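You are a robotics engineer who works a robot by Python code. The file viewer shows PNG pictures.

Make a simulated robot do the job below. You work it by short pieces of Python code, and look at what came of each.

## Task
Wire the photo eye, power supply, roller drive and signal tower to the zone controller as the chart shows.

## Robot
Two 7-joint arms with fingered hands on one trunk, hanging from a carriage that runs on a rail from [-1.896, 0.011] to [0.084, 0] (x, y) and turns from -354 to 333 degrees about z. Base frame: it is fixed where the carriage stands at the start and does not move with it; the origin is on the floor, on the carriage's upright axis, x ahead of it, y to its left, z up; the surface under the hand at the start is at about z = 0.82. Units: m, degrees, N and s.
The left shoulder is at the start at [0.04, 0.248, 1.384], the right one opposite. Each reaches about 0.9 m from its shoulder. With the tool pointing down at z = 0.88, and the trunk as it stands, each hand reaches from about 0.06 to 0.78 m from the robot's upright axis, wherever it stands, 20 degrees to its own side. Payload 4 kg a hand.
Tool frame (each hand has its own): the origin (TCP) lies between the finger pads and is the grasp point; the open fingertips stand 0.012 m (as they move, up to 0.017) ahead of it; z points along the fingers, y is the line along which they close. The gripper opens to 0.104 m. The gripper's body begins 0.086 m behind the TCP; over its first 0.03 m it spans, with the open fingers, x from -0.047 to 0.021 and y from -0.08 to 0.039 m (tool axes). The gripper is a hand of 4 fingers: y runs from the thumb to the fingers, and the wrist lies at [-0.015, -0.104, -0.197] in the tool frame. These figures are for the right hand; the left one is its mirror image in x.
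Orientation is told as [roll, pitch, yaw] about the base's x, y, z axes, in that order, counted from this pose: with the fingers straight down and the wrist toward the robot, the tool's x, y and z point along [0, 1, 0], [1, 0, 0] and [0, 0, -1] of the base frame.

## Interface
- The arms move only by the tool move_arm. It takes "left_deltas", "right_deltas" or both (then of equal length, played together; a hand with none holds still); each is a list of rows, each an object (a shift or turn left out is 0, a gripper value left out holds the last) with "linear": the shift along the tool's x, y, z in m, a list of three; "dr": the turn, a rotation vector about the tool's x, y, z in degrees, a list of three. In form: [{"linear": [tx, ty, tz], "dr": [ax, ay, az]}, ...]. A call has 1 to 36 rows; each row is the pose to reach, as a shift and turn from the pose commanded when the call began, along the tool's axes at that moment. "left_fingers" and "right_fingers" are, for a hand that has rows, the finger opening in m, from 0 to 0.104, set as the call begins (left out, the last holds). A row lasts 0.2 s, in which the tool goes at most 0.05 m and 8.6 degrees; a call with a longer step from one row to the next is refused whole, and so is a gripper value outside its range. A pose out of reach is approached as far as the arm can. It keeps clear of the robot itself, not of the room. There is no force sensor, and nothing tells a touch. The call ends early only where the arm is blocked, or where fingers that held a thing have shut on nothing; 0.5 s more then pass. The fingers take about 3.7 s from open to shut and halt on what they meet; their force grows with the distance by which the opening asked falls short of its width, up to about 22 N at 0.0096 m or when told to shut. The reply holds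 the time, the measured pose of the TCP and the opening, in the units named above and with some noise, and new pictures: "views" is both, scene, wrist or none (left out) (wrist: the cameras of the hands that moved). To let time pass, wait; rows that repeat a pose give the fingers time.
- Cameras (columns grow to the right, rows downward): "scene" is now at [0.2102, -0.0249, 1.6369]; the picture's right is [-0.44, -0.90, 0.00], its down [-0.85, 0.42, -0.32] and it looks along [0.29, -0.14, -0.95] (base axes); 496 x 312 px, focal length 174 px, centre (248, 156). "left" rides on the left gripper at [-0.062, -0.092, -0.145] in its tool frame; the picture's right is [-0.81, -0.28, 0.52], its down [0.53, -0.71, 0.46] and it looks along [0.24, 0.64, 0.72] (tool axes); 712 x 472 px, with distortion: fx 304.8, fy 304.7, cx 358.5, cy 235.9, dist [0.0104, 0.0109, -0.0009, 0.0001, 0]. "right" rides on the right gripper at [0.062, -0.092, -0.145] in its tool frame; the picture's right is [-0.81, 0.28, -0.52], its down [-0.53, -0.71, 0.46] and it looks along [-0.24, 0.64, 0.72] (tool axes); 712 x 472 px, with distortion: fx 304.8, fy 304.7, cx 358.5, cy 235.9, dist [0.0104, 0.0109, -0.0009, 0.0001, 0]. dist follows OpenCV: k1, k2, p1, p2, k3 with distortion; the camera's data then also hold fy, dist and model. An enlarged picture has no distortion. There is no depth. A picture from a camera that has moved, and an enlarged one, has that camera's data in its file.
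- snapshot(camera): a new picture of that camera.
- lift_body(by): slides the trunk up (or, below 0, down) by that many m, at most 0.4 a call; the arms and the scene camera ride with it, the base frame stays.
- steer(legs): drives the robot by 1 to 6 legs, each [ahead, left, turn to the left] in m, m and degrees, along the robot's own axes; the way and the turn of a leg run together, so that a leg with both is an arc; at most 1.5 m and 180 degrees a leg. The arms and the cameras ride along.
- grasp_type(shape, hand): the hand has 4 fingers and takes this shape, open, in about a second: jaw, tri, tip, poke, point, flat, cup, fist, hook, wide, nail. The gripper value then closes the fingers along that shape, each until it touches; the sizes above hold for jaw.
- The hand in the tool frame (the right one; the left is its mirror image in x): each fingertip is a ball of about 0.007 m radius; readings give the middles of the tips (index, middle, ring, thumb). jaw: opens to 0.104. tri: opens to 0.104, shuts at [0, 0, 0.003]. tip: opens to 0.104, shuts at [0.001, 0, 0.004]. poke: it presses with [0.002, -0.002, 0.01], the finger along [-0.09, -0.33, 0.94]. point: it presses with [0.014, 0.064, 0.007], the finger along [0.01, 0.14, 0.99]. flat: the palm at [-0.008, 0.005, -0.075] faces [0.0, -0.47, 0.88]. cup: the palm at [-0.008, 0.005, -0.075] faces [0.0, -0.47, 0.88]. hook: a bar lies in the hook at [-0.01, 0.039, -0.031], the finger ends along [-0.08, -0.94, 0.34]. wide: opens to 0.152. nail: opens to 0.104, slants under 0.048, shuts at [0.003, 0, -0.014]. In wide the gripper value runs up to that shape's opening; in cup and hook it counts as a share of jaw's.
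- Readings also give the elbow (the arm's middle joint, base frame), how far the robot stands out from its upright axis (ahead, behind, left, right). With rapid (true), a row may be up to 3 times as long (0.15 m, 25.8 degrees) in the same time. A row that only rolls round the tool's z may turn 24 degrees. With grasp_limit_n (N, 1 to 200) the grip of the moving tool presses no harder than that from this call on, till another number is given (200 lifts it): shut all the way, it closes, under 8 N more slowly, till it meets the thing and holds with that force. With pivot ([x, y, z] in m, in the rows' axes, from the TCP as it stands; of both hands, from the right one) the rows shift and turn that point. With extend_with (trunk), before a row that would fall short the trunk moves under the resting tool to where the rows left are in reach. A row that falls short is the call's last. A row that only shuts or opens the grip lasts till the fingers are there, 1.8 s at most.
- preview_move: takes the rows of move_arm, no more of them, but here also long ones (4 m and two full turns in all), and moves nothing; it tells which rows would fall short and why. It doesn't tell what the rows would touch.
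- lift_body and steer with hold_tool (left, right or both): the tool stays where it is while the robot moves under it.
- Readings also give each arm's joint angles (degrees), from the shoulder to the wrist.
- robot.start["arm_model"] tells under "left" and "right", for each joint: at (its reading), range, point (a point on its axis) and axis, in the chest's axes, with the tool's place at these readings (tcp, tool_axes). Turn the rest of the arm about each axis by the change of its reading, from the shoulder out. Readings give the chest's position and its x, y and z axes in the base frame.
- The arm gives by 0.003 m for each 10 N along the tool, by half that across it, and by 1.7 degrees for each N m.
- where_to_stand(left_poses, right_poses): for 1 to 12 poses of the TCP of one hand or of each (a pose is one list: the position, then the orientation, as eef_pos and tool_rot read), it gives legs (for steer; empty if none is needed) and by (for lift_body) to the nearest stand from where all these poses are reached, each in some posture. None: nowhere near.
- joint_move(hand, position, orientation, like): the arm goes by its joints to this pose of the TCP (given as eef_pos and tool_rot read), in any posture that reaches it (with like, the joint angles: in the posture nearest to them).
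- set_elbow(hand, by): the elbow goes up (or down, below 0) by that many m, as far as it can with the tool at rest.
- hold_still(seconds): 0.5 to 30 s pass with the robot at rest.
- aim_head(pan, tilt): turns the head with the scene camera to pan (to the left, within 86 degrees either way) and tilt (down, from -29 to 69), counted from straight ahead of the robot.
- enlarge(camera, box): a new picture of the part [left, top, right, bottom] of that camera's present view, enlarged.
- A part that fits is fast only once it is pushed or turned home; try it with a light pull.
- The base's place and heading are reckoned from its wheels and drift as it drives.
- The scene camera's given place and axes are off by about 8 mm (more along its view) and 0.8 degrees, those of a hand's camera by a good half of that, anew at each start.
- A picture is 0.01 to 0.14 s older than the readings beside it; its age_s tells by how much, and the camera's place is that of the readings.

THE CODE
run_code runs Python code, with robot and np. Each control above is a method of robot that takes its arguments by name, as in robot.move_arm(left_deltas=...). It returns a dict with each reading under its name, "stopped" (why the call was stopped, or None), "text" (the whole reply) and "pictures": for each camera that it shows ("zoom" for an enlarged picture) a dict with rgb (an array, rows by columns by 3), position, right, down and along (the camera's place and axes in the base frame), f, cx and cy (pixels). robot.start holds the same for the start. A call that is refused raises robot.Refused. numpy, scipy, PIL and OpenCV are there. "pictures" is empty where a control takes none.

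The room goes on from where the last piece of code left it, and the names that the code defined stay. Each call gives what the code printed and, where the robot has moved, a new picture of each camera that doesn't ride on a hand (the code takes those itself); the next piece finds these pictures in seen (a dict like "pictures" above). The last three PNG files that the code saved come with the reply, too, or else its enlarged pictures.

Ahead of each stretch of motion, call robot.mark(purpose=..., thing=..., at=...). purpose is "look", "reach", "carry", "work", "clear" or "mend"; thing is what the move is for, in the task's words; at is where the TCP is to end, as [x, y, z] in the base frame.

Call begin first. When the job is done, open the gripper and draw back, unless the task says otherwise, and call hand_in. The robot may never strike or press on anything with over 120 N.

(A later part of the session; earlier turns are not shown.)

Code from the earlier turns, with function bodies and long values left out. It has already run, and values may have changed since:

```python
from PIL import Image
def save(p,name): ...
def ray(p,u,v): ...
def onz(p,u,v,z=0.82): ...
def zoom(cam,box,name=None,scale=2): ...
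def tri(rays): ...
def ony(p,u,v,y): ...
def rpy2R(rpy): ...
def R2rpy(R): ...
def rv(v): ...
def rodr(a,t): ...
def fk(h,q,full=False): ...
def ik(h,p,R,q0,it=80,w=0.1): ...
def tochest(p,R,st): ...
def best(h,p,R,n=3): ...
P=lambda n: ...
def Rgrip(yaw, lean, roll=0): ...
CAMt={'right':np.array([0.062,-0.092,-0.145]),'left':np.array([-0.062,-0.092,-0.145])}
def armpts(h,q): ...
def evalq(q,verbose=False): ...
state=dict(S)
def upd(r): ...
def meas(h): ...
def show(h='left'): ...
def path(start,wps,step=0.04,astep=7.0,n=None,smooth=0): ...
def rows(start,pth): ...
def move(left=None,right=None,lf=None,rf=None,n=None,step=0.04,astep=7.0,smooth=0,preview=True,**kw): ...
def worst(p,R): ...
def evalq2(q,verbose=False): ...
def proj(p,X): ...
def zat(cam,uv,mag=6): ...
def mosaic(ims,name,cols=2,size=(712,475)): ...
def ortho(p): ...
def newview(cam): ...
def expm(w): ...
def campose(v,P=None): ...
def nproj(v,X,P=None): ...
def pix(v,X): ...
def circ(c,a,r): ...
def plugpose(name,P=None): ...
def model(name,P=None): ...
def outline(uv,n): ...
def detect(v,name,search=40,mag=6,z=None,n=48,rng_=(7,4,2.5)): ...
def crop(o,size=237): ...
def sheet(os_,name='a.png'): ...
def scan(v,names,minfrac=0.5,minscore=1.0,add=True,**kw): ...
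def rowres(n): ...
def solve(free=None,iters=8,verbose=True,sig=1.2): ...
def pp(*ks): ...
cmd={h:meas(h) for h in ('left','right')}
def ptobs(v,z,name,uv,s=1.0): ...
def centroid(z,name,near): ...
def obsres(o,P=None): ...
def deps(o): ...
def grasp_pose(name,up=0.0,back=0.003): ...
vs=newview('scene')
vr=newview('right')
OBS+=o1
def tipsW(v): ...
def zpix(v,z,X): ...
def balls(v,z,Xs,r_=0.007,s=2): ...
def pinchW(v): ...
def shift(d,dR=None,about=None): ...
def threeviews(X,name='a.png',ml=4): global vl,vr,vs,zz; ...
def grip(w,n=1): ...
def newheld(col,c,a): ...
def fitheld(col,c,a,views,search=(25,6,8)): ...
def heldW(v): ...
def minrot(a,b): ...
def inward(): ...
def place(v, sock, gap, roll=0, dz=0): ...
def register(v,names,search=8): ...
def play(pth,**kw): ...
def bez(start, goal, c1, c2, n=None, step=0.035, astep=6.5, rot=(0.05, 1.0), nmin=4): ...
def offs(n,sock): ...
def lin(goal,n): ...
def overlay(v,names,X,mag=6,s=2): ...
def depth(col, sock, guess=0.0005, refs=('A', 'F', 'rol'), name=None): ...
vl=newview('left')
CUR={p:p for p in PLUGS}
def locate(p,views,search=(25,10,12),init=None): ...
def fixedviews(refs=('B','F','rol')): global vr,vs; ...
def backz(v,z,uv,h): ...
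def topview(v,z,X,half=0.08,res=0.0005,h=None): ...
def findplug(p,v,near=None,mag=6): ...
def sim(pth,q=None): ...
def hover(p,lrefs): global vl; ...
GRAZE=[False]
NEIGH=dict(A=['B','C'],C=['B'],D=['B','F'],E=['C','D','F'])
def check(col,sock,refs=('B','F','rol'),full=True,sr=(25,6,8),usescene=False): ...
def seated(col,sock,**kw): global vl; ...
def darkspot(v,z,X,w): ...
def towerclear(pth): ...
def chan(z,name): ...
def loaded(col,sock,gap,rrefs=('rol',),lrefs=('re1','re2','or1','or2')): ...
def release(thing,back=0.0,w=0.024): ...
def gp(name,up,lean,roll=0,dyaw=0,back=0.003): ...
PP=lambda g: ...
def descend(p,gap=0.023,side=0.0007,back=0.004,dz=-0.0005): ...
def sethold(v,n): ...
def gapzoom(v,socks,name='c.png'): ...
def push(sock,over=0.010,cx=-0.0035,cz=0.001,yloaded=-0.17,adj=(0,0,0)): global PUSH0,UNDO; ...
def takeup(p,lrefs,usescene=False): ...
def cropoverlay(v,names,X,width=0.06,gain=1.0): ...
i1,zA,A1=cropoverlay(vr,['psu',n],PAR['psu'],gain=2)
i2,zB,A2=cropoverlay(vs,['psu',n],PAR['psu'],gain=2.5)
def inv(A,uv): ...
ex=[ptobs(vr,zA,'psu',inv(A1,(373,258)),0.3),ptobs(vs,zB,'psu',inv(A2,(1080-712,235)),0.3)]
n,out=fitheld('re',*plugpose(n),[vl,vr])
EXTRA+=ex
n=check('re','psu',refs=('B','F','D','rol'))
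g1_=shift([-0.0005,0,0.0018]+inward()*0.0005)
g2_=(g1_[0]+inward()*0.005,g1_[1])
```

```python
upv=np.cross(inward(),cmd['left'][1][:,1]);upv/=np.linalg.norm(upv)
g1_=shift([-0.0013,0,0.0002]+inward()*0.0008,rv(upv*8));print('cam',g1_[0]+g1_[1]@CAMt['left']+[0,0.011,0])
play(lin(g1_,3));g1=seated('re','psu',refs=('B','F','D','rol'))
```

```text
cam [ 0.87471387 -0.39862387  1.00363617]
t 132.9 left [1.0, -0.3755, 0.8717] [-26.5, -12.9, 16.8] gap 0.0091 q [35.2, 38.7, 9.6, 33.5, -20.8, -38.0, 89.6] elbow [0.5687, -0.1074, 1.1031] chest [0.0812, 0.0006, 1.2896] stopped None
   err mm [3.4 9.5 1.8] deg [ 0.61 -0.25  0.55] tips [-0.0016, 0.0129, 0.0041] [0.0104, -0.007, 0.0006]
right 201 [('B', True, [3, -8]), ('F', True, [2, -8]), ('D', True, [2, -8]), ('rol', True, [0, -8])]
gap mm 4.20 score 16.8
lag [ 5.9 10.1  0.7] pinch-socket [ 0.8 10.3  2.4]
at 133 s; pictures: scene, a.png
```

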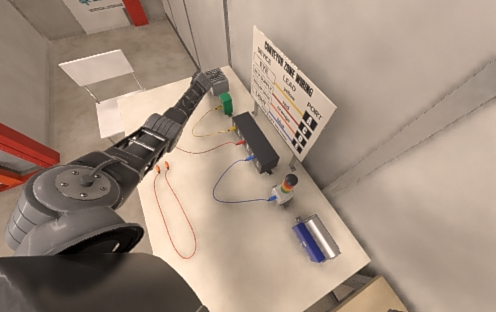

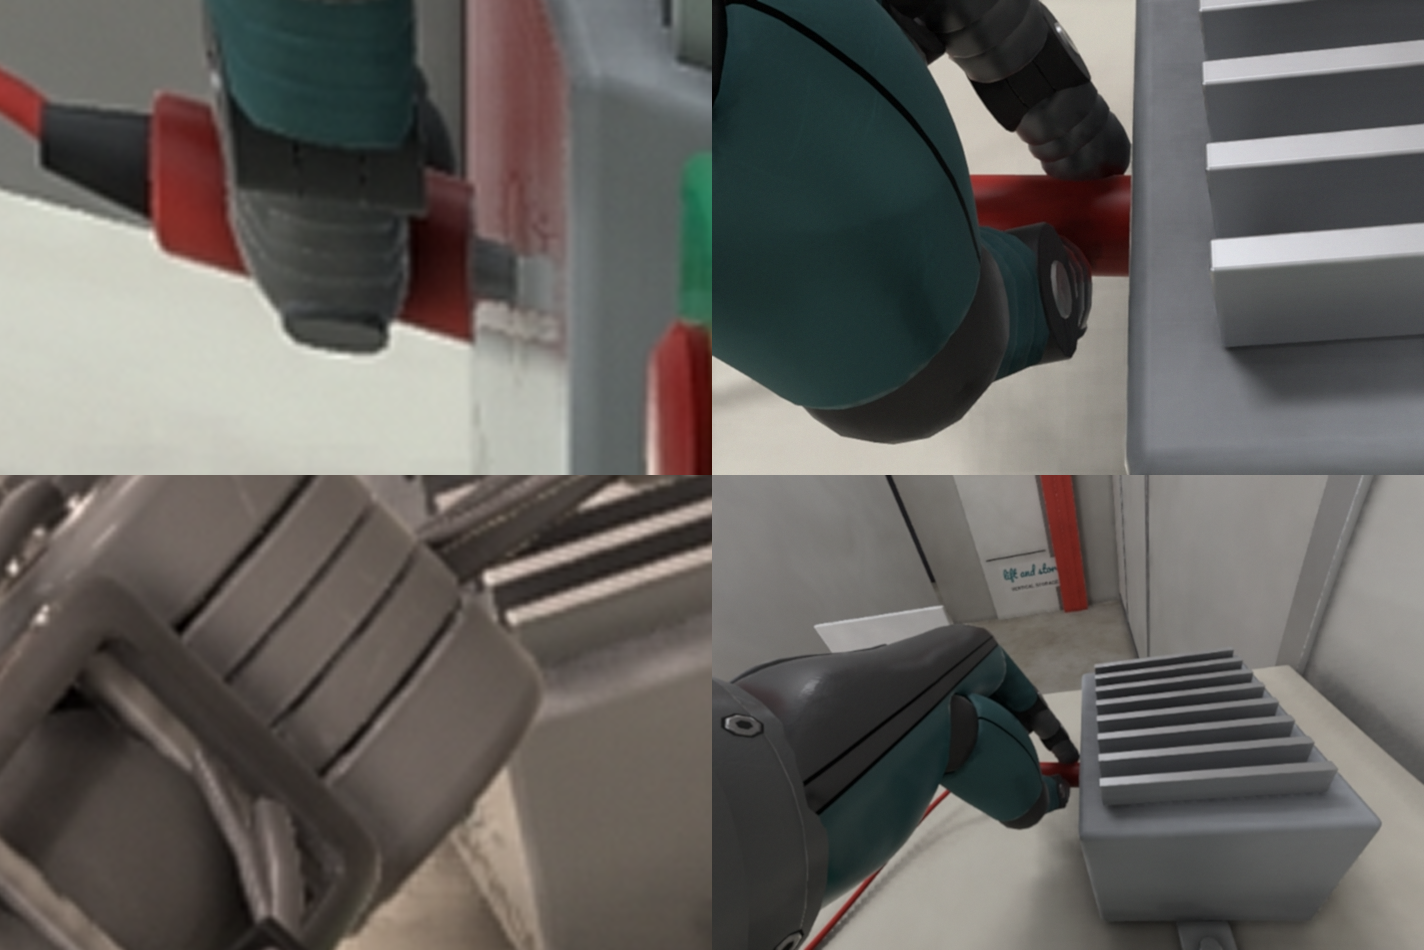

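```python
play(lin(shift([-0.0036,0,-0.0005]),3));g1=seated('re','psu',refs=('B','F','D','rol'))
```

```text
t 133.9 left [0.997, -0.379, 0.872] [-26.7, -12.9, 16.8] gap 0.0085 q [33.9, 38.3, 9.9, 35.6, -20.6, -38.9, 89.8] elbow [0.5683, -0.1044, 1.096] chest [0.0818, 0.001, 1.2872] stopped None
   err mm [4.  6.  2.6] deg [ 0.42 -0.3   0.51] tips [-0.0005, 0.0127, 0.0044] [0.0087, -0.0069, 0.0004]
right 204 [('B', True, [-2, -1]), ('F', True, [-2, -1]), ('D', True, [-2, -1]), ('rol', True, [-1, -1])]
gap mm 0.20 score 17.0
lag [4.9 6.8 2.4] pinch-socket [-3.7  7.   3.6]
at 134 s; pictures: scene, a.png
```

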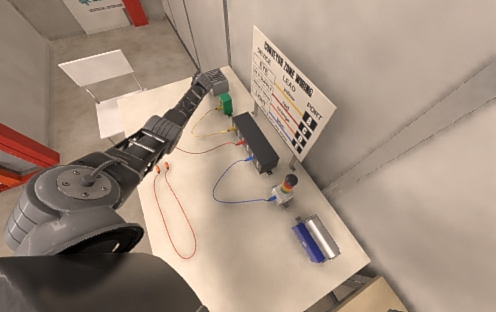

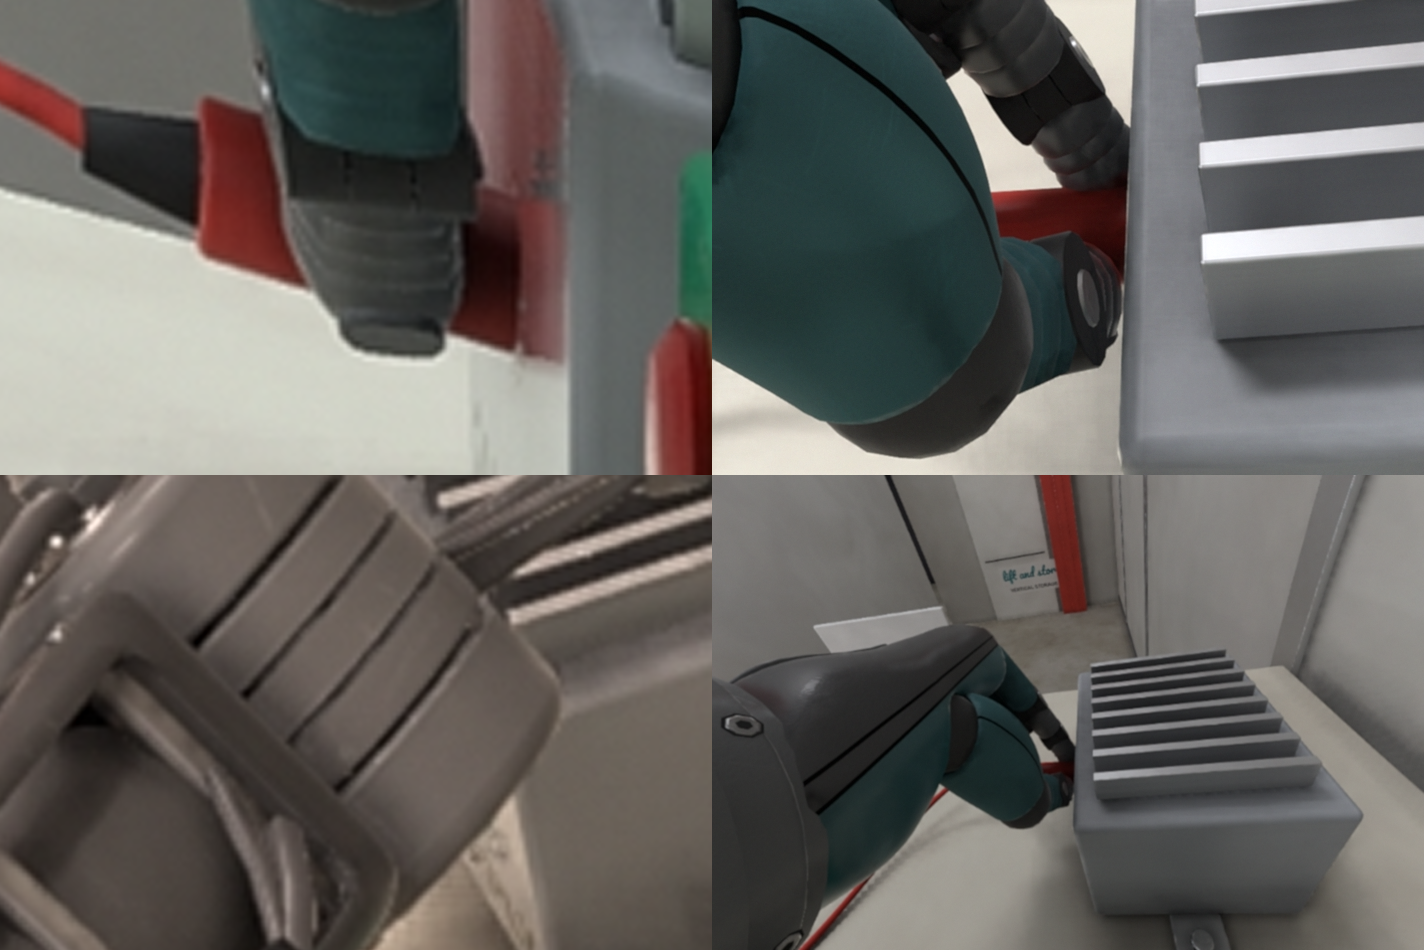

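```python
play(lin(shift([0.0005,0,-0.0015]+inward()*0.001),1));g0,i0=depth('re','psu',refs=('B','F','D','rol'));Image.fromarray(i0).save('b.png')
play(lin(shift(-inward()*0.0145+[0.0045,0,0.0],rv(-upv*9)),4));g1=seated('re','psu',refs=('B','F','D','rol'))
```

```text
t 134.5 left [0.997, -0.3788, 0.8711] [-26.7, -13.0, 16.8] gap 0.0085 q [34.5, 38.3, 9.7, 34.6, -21.2, -38.5, 90.2] elbow [0.568, -0.1081, 1.0979] chest [0.0816, 0.0012, 1.2873] stopped None
   err mm [3.6 7.2 3.2] deg [ 0.45 -0.4   0.51] tips [-0.0015, 0.0132, 0.0034] [0.0087, -0.0069, 0.0004]
right 207 [('B', True, [-2, -1]), ('F', True, [-2, -1]), ('D', True, [-2, -1]), ('rol', True, [-1, -1])]
gap mm 0.10 score 18.2
t 135.7 left [0.9978, -0.3747, 0.8704] [-25.0, -13.1, 7.2] gap 0.0084 q [29.8, 40.9, 10.9, 38.1, -7.5, -33.7, 74.5] elbow [0.5727, -0.0848, 1.0949] chest [0.08, -0.0015, 1.2892] stopped None
   err mm [-0.5 -3.2  2.4] deg [ 0.02 -0.18  0.05] tips [-0.0008, 0.0114, 0.0046] [0.0048, -0.0097, 0.0006]
right 208 [('B', True, [0, 3]), ('F', True, [-1, 3]), ('D', True, [0, 3]), ('rol', True, [-2, 4])]
gap mm 0.10 score 15.7
lag [ 1.5 -2.4  2.5] pinch-socket [-2.  11.3  2.2]
at 136 s; pictures: scene, b.png, a.png
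```

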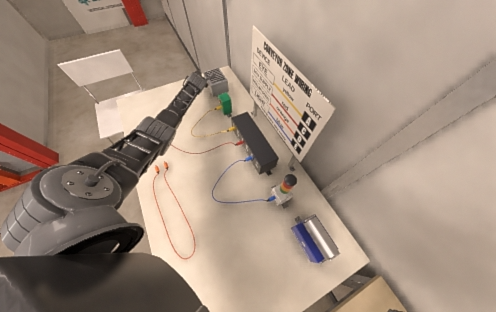

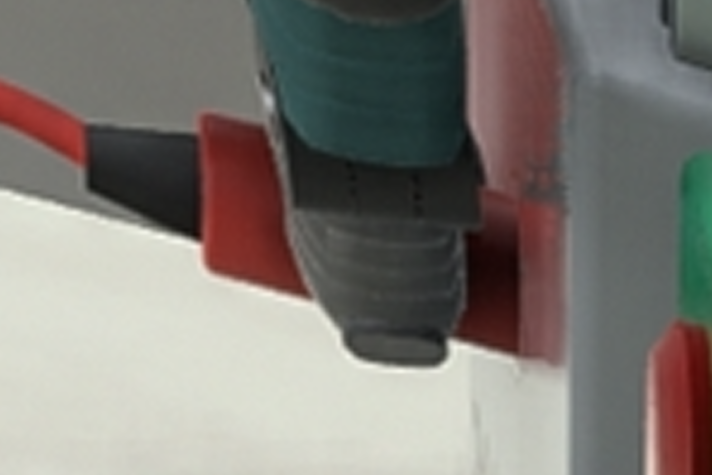

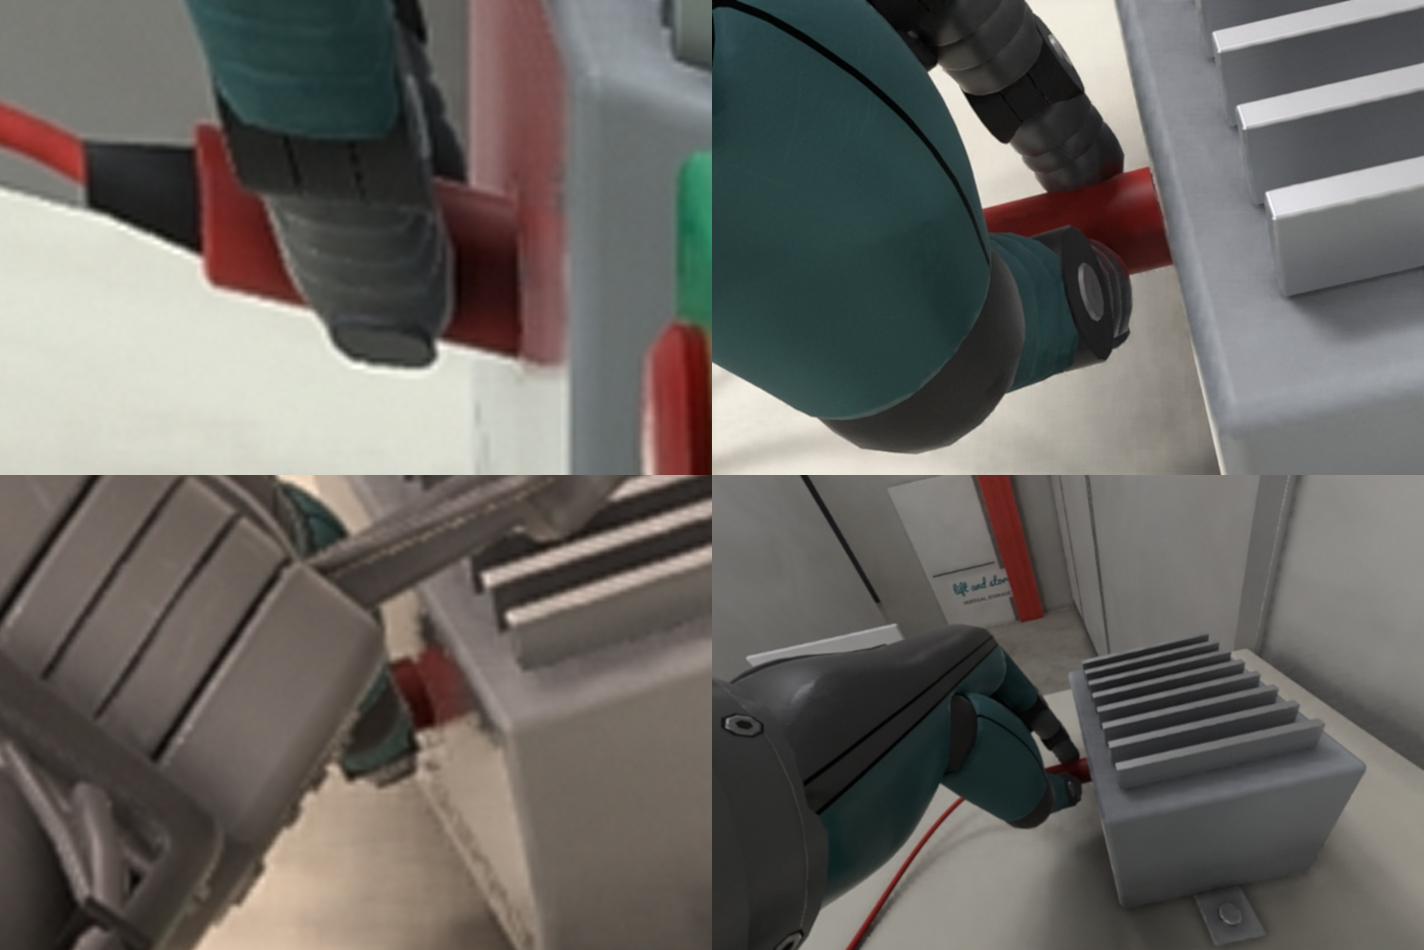

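```python
fixedviews();sheet(locate('or2',[vs])+locate('or1',[vs]),'c.png')
g=grasp_pose(CUR['or2'],0.03)
pth=bez(cmd['left'],g,[-0.03,0.05,0.12],[0.05,-0.04,0.06],rot=(0.12,1),astep=7.5,step=0.04);sim(pth)
t=robot.preview_move(left_deltas=rows(cmd['left'],pth+[grasp_pose(CUR['or2'],-0.002,0.005)]))['text'];print(t)
if t.startswith('every'):
    release('red lead at the power supply',w=0.026)
    robot.mark(purpose='reach',thing='orange lead, first plug',at=grasp_pose(CUR['or2'])[0].round(3).tolist())
    play(pth)
    hover('or2',['or1'])
    g1,i1=depth('re','psu',refs=('B','D','F','rol'));mosaic([vl['pic'],i1],'a.png')
```

```text
scene 211 [('B', True, [0, 1]), ('F', True, [0, 1]), ('rol', True, [0, 1])]
right 212 [('B', True, [0, 3]), ('F', True, [-1, 3]), ('rol', True, [-2, 4])]
or2 [631.6 -27.7] 1.3 moved [0. 0. 0.]
or1 [630.9  12.8] 1.1 moved [ 0.1  0.  -0.1]
sim q [ -17.  -16.   41.  127.  -45. -106.  122.] err 0.0000 margin 7 elbow z 0.969
every row is in reach
left fingertips at the last pose, as now bent (base frame): [[0.627, -0.016, 0.828], [0.592, -0.031, 0.881], [0.574, -0.034, 0.881], [0.621, -0.037, 0.828]]
t 137.1 left [0.9976, -0.3718, 0.8686] [-25.0, -13.0, 7.2] gap 0.0268 q [29.6, 40.9, 11.0, 38.1, -7.5, -33.6, 74.5] elbow [0.5744, -0.0845, 1.0923] chest [0.0796, -0.0011, 1.2892] stopped None
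[[-0.0004, 0.0197, 0.0039], [0.0093, -0.0042, -0.0488], [0.0252, -0.0075, -0.0556], [0.0012, -0.0205, 0.003]]
t 141.0 left [0.6266, -0.0271, 0.8632] [-24.0, -0.3, 91.4] gap 0.0263 q [-25.3, -3.6, 32.4, 127.2, -33.8, -115.1, 133.3] elbow [0.3036, 0.1229, 0.987] chest [0.0801, -0.0015, 1.2885] stopped None
   err mm [-0.4  0.2  2. ] deg [0.3  0.01 0.08] tips [-0.0004, 0.0197, 0.0039] [0.0, -0.022, 0.003]
scene 214 [('B', True, [-1, 0]), ('F', True, [0, 1]), ('rol', True, [-1, 0])]
right 215 [('B', True, [0, 3]), ('F', True, [-1, 3]), ('rol', True, [-2, 4])]
left 213 [('or1_13', True, [-2, -11])]
or2 [631.8 -27.7] 1.2 moved [ 0.1  0.  -0.1]
pinch-plug in plug axes mm [-4.3  0.3 30.4] [ 0.2  1.2  0.2 -1.1  0.2 -0. ]
right 216 [('B', True, [0, 3]), ('D', True, [-1, 2]), ('F', True, [-1, 3]), ('rol', True, [-2, 4])]
gap mm 0.25 score 22.1
at 141 s; pictures: scene, c.png, b.png, a.png
```

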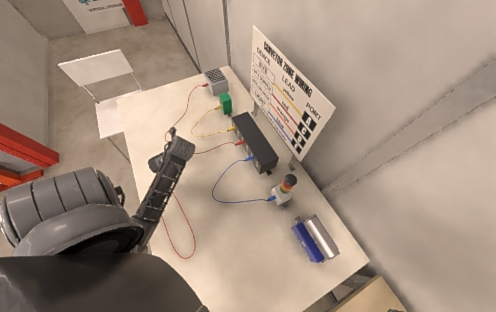

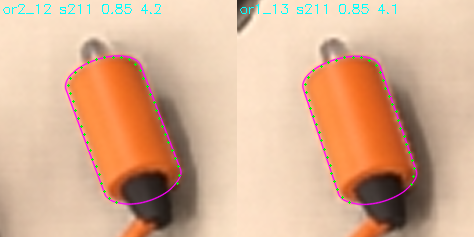

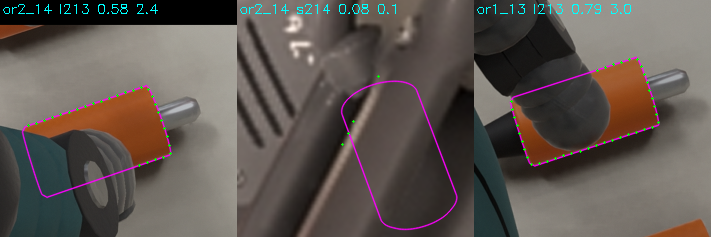

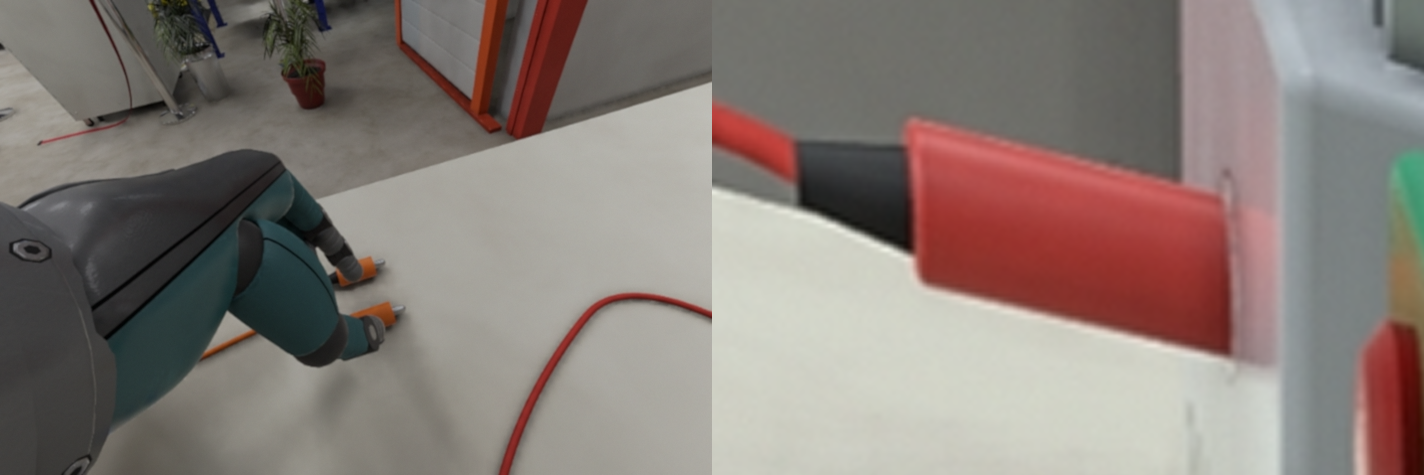

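```python
descend('or2',side=0.0005,dz=-0.0005);takeup('or2',['or1'])
def prev_ins(sock,roll,c1,c2,rot=(0.02,0.8)):
    g=place(vl,sock,0.022,roll=roll);pth=bez(cmd['left'],g,c1,c2,astep=7.5,rot=rot,step=0.035)
    e=place(vl,sock,-0.015,roll=roll);up=np.cross(inward(),e[1][:,1]);e=(e[0],rv(up*10)@e[1]);e0=place(vl,sock,0.01,roll=roll);e0=(e0[0],rv(-up*6)@e0[1])
    print(roll,len(pth),R2rpy(g[1]).round(1),'cam',(e[0]+e[1]@CAMt['left']).round(3),robot.preview_move(left_deltas=rows(cmd['left'],pth+[e0,e]))['text'].split('\n')[0]);sim(pth+[e0,e]);towerclear(pth);return pth
for roll in (0,-10,-20): prev_ins('rol',roll,[-0.04,-0.12,0.12],[0.06,0.10,0.02])
```

```text
descend [  0.3   0.2 -30.9]
t 142.1 left [0.627, -0.0282, 0.8319] [-24.0, -0.3, 91.3] gap 0.0229 q [-27.9, -0.5, 29.6, 122.8, -29.1, -113.2, 140.3] elbow [0.3177, 0.1386, 0.9897] chest [0.0801, -0.0017, 1.2883] stopped None
   err mm [-0.4 -1.1  1.6] deg [0.3  0.01 0.09] tips [-0.0004, 0.018, 0.0031] [-0.0005, -0.0196, 0.0029]
t 143.7 left [0.6271, -0.0287, 0.8315] [-24.0, -0.1, 91.3] gap 0.0099 q [-27.9, -0.6, 29.6, 122.8, -29.2, -113.0, 140.3] elbow [0.3163, 0.1404, 0.9866] chest [0.0802, -0.0017, 1.2883] stopped None
[[-0.0008, 0.0117, 0.0055], [0.0077, -0.0031, -0.0532], [0.0247, -0.0078, -0.0604], [-0.001, -0.0109, 0.003]]
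left 217 [('or1_13', np.False_, [-3, -3])]
scene 218 [('B', True, [0, 1]), ('F', True, [0, 1]), ('rol', True, [0, 1])]
right 219 [('B', True, [0, 2]), ('F', True, [0, 3]), ('rol', True, [-2, 4])]
orH35 [631.6 -28.5 829.9] [0.1 1. ] +- [0.1 0.3 0.5] [0.7 1.1]
plug from pinch mm: ahead 3.9 side -0.3 below -0.2 axis [-0.914 -0.013  0.406]
0 24 [-24.   -0.    0.1] cam [-0.007 -0.39   1.026] left hand would fall short: row 22, 23, 24, 25, 26 (row 22: the arm would meet the robot's body; short by 0.007 m and 0.0 degrees; the last pose is in reach with the trunk moved by -0.05 m; with extend_with the robot looks for a place from which the rows are in reach)
sim q [  -3.  -23.  -50.   85.  -62. -110.  132.] err 0.0150 margin 0 elbow z 0.984
tower clearance 0.120
-10 24 [-23.9  10.    0.1] cam [ 0.022 -0.39   1.039] left hand would fall short: row 26 (row 26: the arm would meet the robot's body; short by 0.013 m and 8.0 degrees; the last pose is in reach with the trunk moved by -0.1 m; with extend_with the robot looks for a place from which the rows are in reach)
sim q [  -7.  -23.  -47.   93.  -57. -106.  130.] err 0.0067 margin 0 elbow z 0.984
tower clearance 0.124
-20 24 [-23.8  20.    0.2] cam [ 0.053 -0.39   1.047] left hand would fall short: row 9, 10, 11, 12, 13 (row 9: joint 4, 6 at its end (1 is at the shoulder); short by 0.028 m and 5.0 degrees; the last pose is in reach with the trunk moved by 0.05 m; with extend_with the robot looks for a place from which the rows are in reach)
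sim q [ -10.  -23.  -43.   99.  -50. -102.  128.] err 0.0140 margin 0 elbow z 0.984
tower clearance 0.124
at 144 s; pictures: scene, a.png, b.png
```

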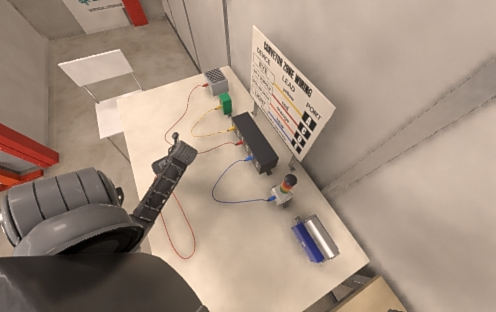

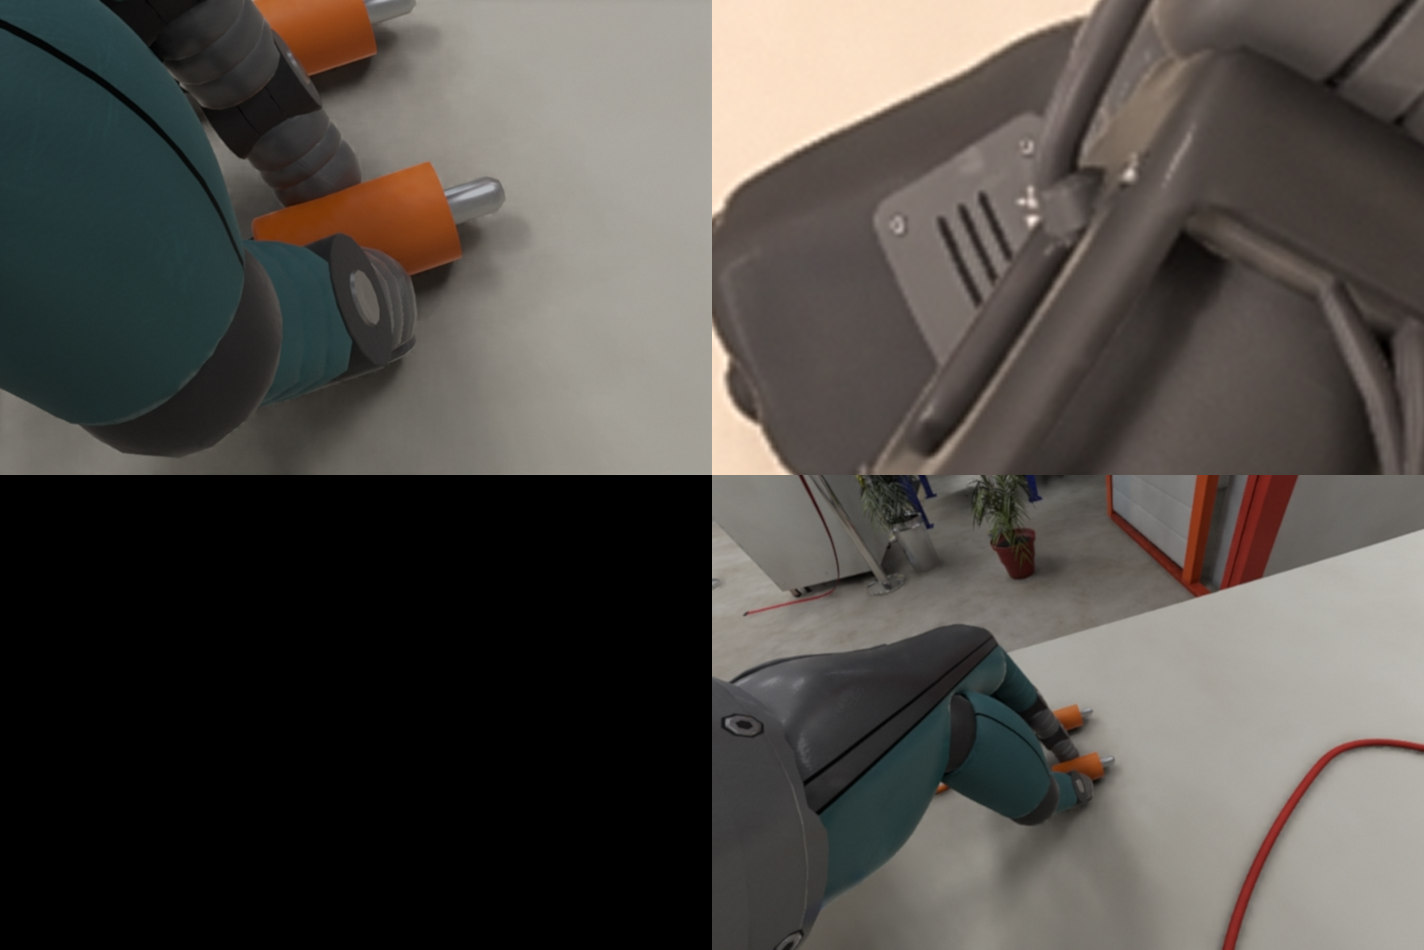

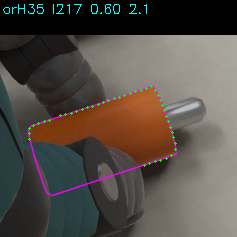

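```python
THING='orange lead into the roller drive'
g=place(vl,'rol',0.04,roll=-4);g=(g[0]+[0.11,0,0.002],g[1]);print(g[0],R2rpy(g[1]))
pth=bez(cmd['left'],g,[-0.02,-0.16,0.12],[0.12,0.04,0.06],astep=7.5,rot=(0.02,0.75),step=0.035);sim(pth);print(np.array([p for p,R in pth]).round(3)[::2]);assert towerclear(pth)>0.03
robot.mark(purpose='carry',thing=THING,at=place(vl,'rol',0,roll=-4)[0].round(3).tolist())
play(pth)
vl=newview('left');vr=newview('right');mosaic([vl['pic'],vr['pic']],'a.png')
```

```text
[ 0.19475461 -0.32074588  0.87041276] [-23.94328332   3.99965586   0.12022486]
sim q [-23. -11. -43. 117. -63. -94. 112.] err 0.0000 margin 1 elbow z 0.983
[[ 0.626 -0.035  0.836]
 [ 0.613 -0.075  0.863]
 [ 0.582 -0.12   0.889]
 [ 0.541 -0.159  0.905]
 [ 0.492 -0.194  0.915]
 [ 0.44  -0.223  0.918]
 [ 0.386 -0.249  0.916]
 [ 0.331 -0.272  0.91 ]
 [ 0.276 -0.293  0.899]
 [ 0.221 -0.312  0.882]
 [ 0.195 -0.321  0.87 ]]
tower clearance 0.079
t 148.4 left [0.1936, -0.3225, 0.8723] [-23.9, 3.9, 0.4] gap 0.0108 q [-12.7, -1.4, -49.2, 116.5, -52.6, -105.9, 118.8] elbow [0.2924, 0.054, 0.9671] chest [0.08, -0.0016, 1.2882] stopped None
   err mm [-1.2 -1.8  1.9] deg [ 0.04 -0.1   0.28] tips [-0.0008, 0.0117, 0.0055] [-0.001, -0.012, 0.0028]
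at 148 s; pictures: scene, a.png
```

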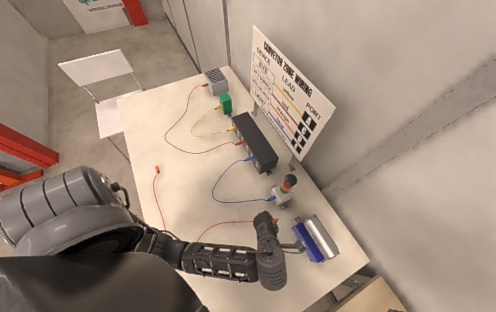

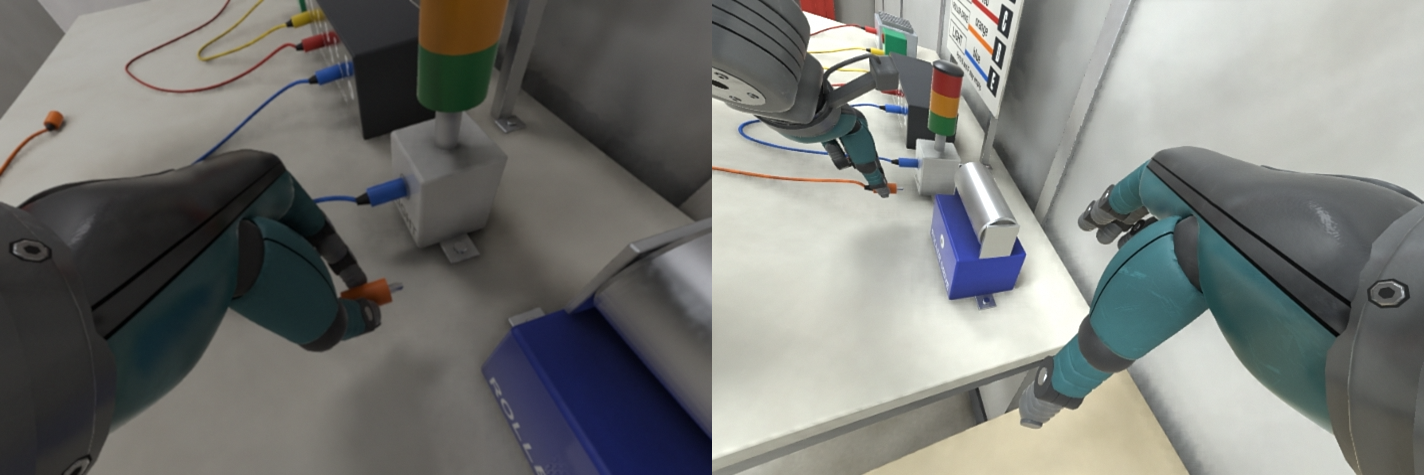

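```python
gapzoom(vl,['light','E'],'c.png')
pre=dict(chest=np.array(state['chest position']),ax=np.array(state['chest axes']).T,tcp=meas('left'))
d=pre['ax'].T@np.array([-0.11,0.0006,0]);print(d)
r=robot.steer(legs=[[float(d[0]),float(d[1]),0]]);upd(r);show();show('right');print(state['robot x, y, heading'],state['chest axes'])
ax=np.array(state['chest axes']).T;dy=np.degrees(np.arctan2(ax[1,0],ax[0,0])-np.arctan2(pre['ax'][1,0],pre['ax'][0,0]));dR=rv([0,0,dy])
dc=np.array(state['chest position'])-pre['chest'];dc[2]=0;print(dc,dy,meas('left')[0]-pre['tcp'][0])
cmd['left']=(pre['chest']+dc+dR@(cmd['left'][0]-pre['chest']),dR@cmd['left'][1]);cmd['right']=meas('right')
vl=newview('left');vs=newview('scene');vr=newview('right');mosaic([vl['pic'],vr['pic']],'a.png')
oo=scan(vs,['B','D','F','rol'],search=8,rng_=(3,2,2),add=False)+scan(vr,['D','F','rol'],search=16,rng_=(3,2,2),add=False)+scan(vl,['rol','F'],search=50,add=False);sheet(oo,'b.png')
```

```text
[-2.390638e-02 -1.073758e-01 -6.000000e-08]
t 150.1 left [0.0864, -0.3211, 0.8715] [-23.9, 4.0, 0.3] gap 0.0108 q [-12.7, -1.4, -49.1, 116.5, -52.6, -105.9, 118.7] elbow [0.1809, 0.0598, 0.9677] chest [-0.0295, -0.0003, 1.2882] stopped None
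t 150.1 right [-0.2558, -0.3853, 1.037] [14.7, -14.6, -41.6] gap 0.1037 q [-11.3, 140.4, -39.8, 138.0, 64.9, 35.3, 35.0] elbow [-0.4646, -0.2068, 1.5193] chest [-0.0295, -0.0003, 1.2882] stopped None
[-0.0304, -0.0008, -77.5] [[0.2119, -0.9773, 0.0], [0.9773, 0.2119, 0.0003], [-0.0003, 0.0, 1.0]]
[-0.1095  0.0013  0.    ] -0.005599303236527801 [-0.1072  0.0014 -0.0008]
scene 223 [('B', True, [0, 1]), ('D', True, [0, 0]), ('F', True, [0, 0]), ('rol', True, [0, 0])]
right 224 [('D', np.False_, [-5, -5]), ('F', True, [-2, -3]), ('rol', True, [-3, 0])]
left 222 [('rol', True, [3, -3]), ('F', True, [1, 0])]
at 150 s; pictures: scene, c.png, a.png, b.png
```

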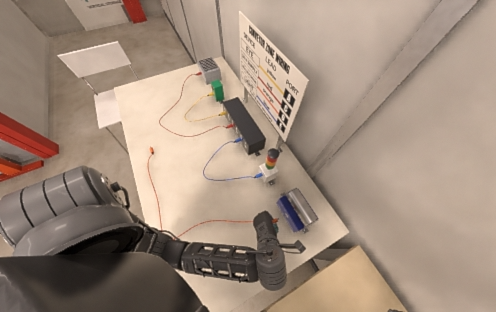

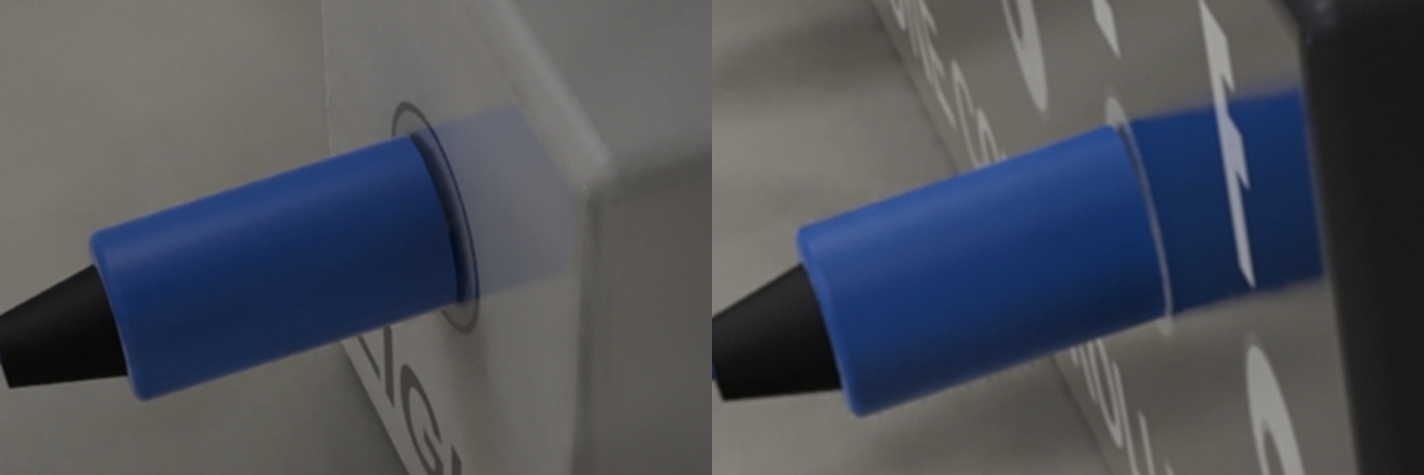

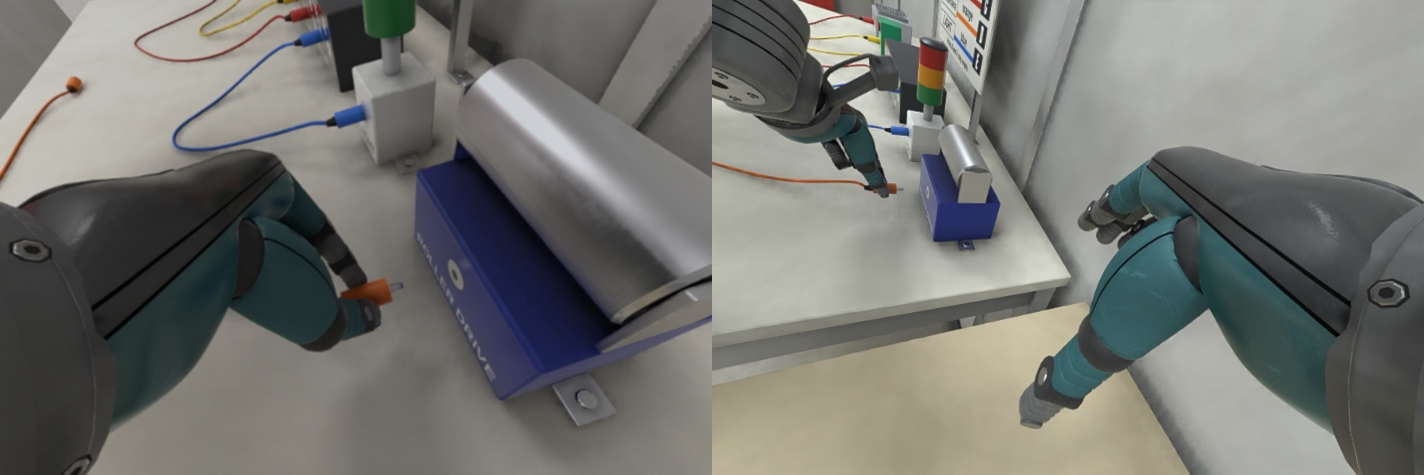

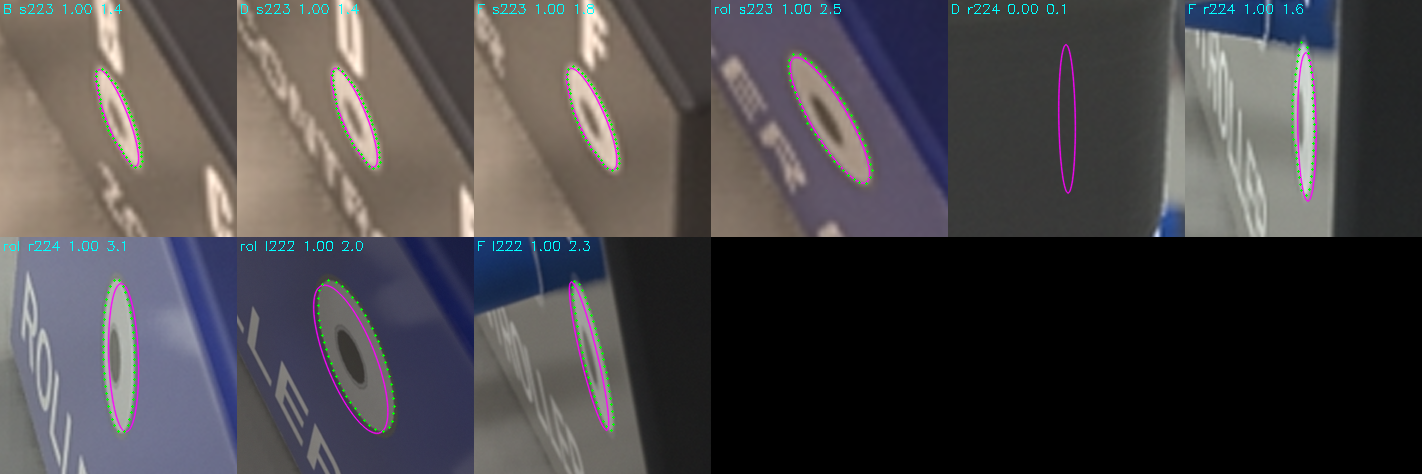

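```python
NEIGH['rol']=['F']
n=check('or','rol',refs=('F','rol'))
g=place(vl,'rol',0.0115);print(R2rpy(g[1]),g[0]-cmd['left'][0]);assert np.linalg.norm(g[0]-cmd['left'][0])<0.04
play(bez(cmd['left'],g,[0,-0.01,0],[0,0.01,0],n=5))
NEIGH['rol']=[]
n=check('or','rol',refs=('F','rol'))
```

```text
left 225 [('rol', True, [3, -3]), ('F', True, [1, 0])]
scene 226 [('F', True, [0, 0]), ('rol', True, [0, 0])]
right 227 [('F', True, [-2, -3]), ('rol', True, [-3, 0])]
orH36 [  86.  -325.1  868.6] [-89.7  -0.8] +- [0.1 0.1 0.1] [0.4 0.6]
plug from pinch mm: ahead 3.8 side -0.5 below 0.4 axis [-0.914 -0.01   0.406]
pin tip off-axis mm x 3.79 z 1.50; face gap 41.33; yaw 0.1 pitch 0.1
pinch [  86.8 -321.2  868.8] lag [ 2.2 -0.2  0.9]
[-2.38832642e+01  3.99927929e+00 -2.31717198e-02] [-0.00392063 -0.02981107 -0.00147351]
t 151.8 left [0.082, -0.3512, 0.8705] [-23.9, 4.0, 0.3] gap 0.0108 q [-5.2, -0.9, -50.0, 112.1, -46.9, -108.5, 121.0] elbow [0.1924, 0.0158, 0.9611] chest [-0.0277, 0.0006, 1.289] stopped None
   err mm [ 0.7 -1.9  1.6] deg [-0.02  0.    0.32] tips [-0.0008, 0.0117, 0.0055] [-0.001, -0.012, 0.0028]
left 228 [('rol', True, [14, 7])]
scene 229 [('F', True, [0, 0]), ('rol', True, [-1, -1])]
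right 230 [('F', np.False_, [6, 0]), ('rol', True, [-2, -8])]
orH37 [  81.9 -354.6  867.2] [-90.4   0.5] +- [0.1 0.1 0.2] [0.4 0.7]
plug from pinch mm: ahead 4.0 side 0.1 below 1.5 axis [-0.916 -0.013  0.402]
pin tip off-axis mm x -0.35 z 0.40; face gap 11.76; yaw 0.1 pitch 0.2
pinch [  81.9 -350.6  868.7] lag [1.3 0.3 2.3]
at 152 s; pictures: scene, a.png, b.png
```

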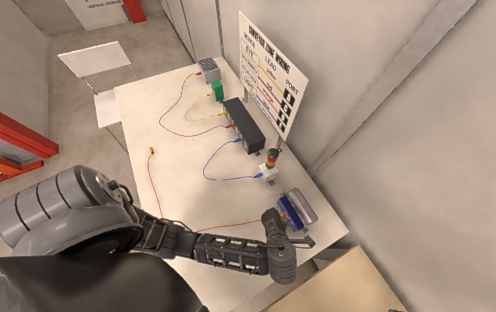

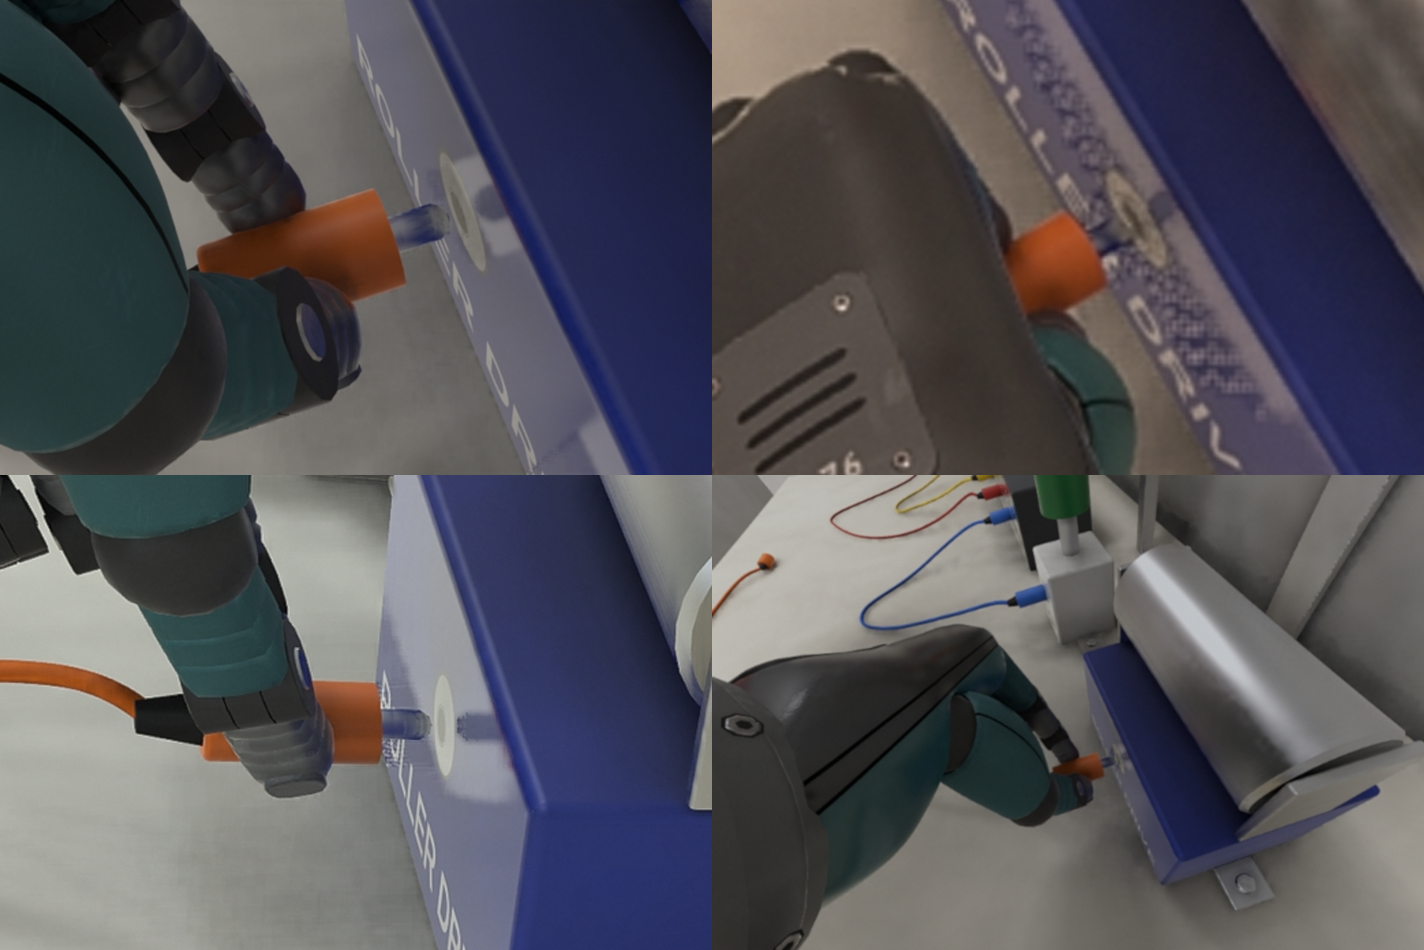

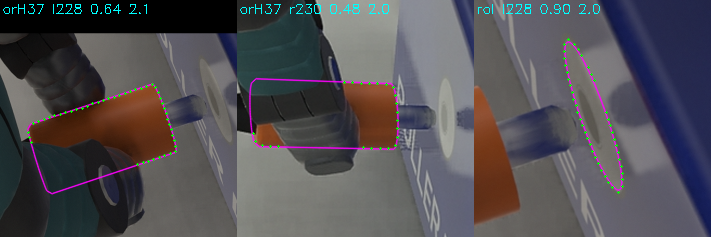

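```python
push('rol',over=0.0105,cx=-0.0014,cz=0.0007,yloaded=-0.15,adj=(-0.0002,0,0.0002));g1=seated('or','rol',refs=('F',))
```

```text
t 153.7 left [0.0802, -0.3659, 0.8714] [-22.8, 3.7, 8.1] gap 0.0089 q [1.8, -3.3, -50.6, 105.6, -42.8, -115.5, 127.9] elbow [0.1907, -0.0249, 0.9662] chest [-0.0285, 0.0021, 1.2882] stopped None
   err mm [0.5 5.6 1.8] deg [ 0.33 -0.21  0.33] tips [-0.0017, 0.0123, 0.0035] [0.0036, -0.0095, 0.0021]
right 231 [('F', np.False_, [5, 5])]
gap mm -1.65 score 11.1
lag [1.5 7.6 0.6] pinch-socket [-1.4 14.8  0.7]
at 154 s; pictures: scene, a.png
```

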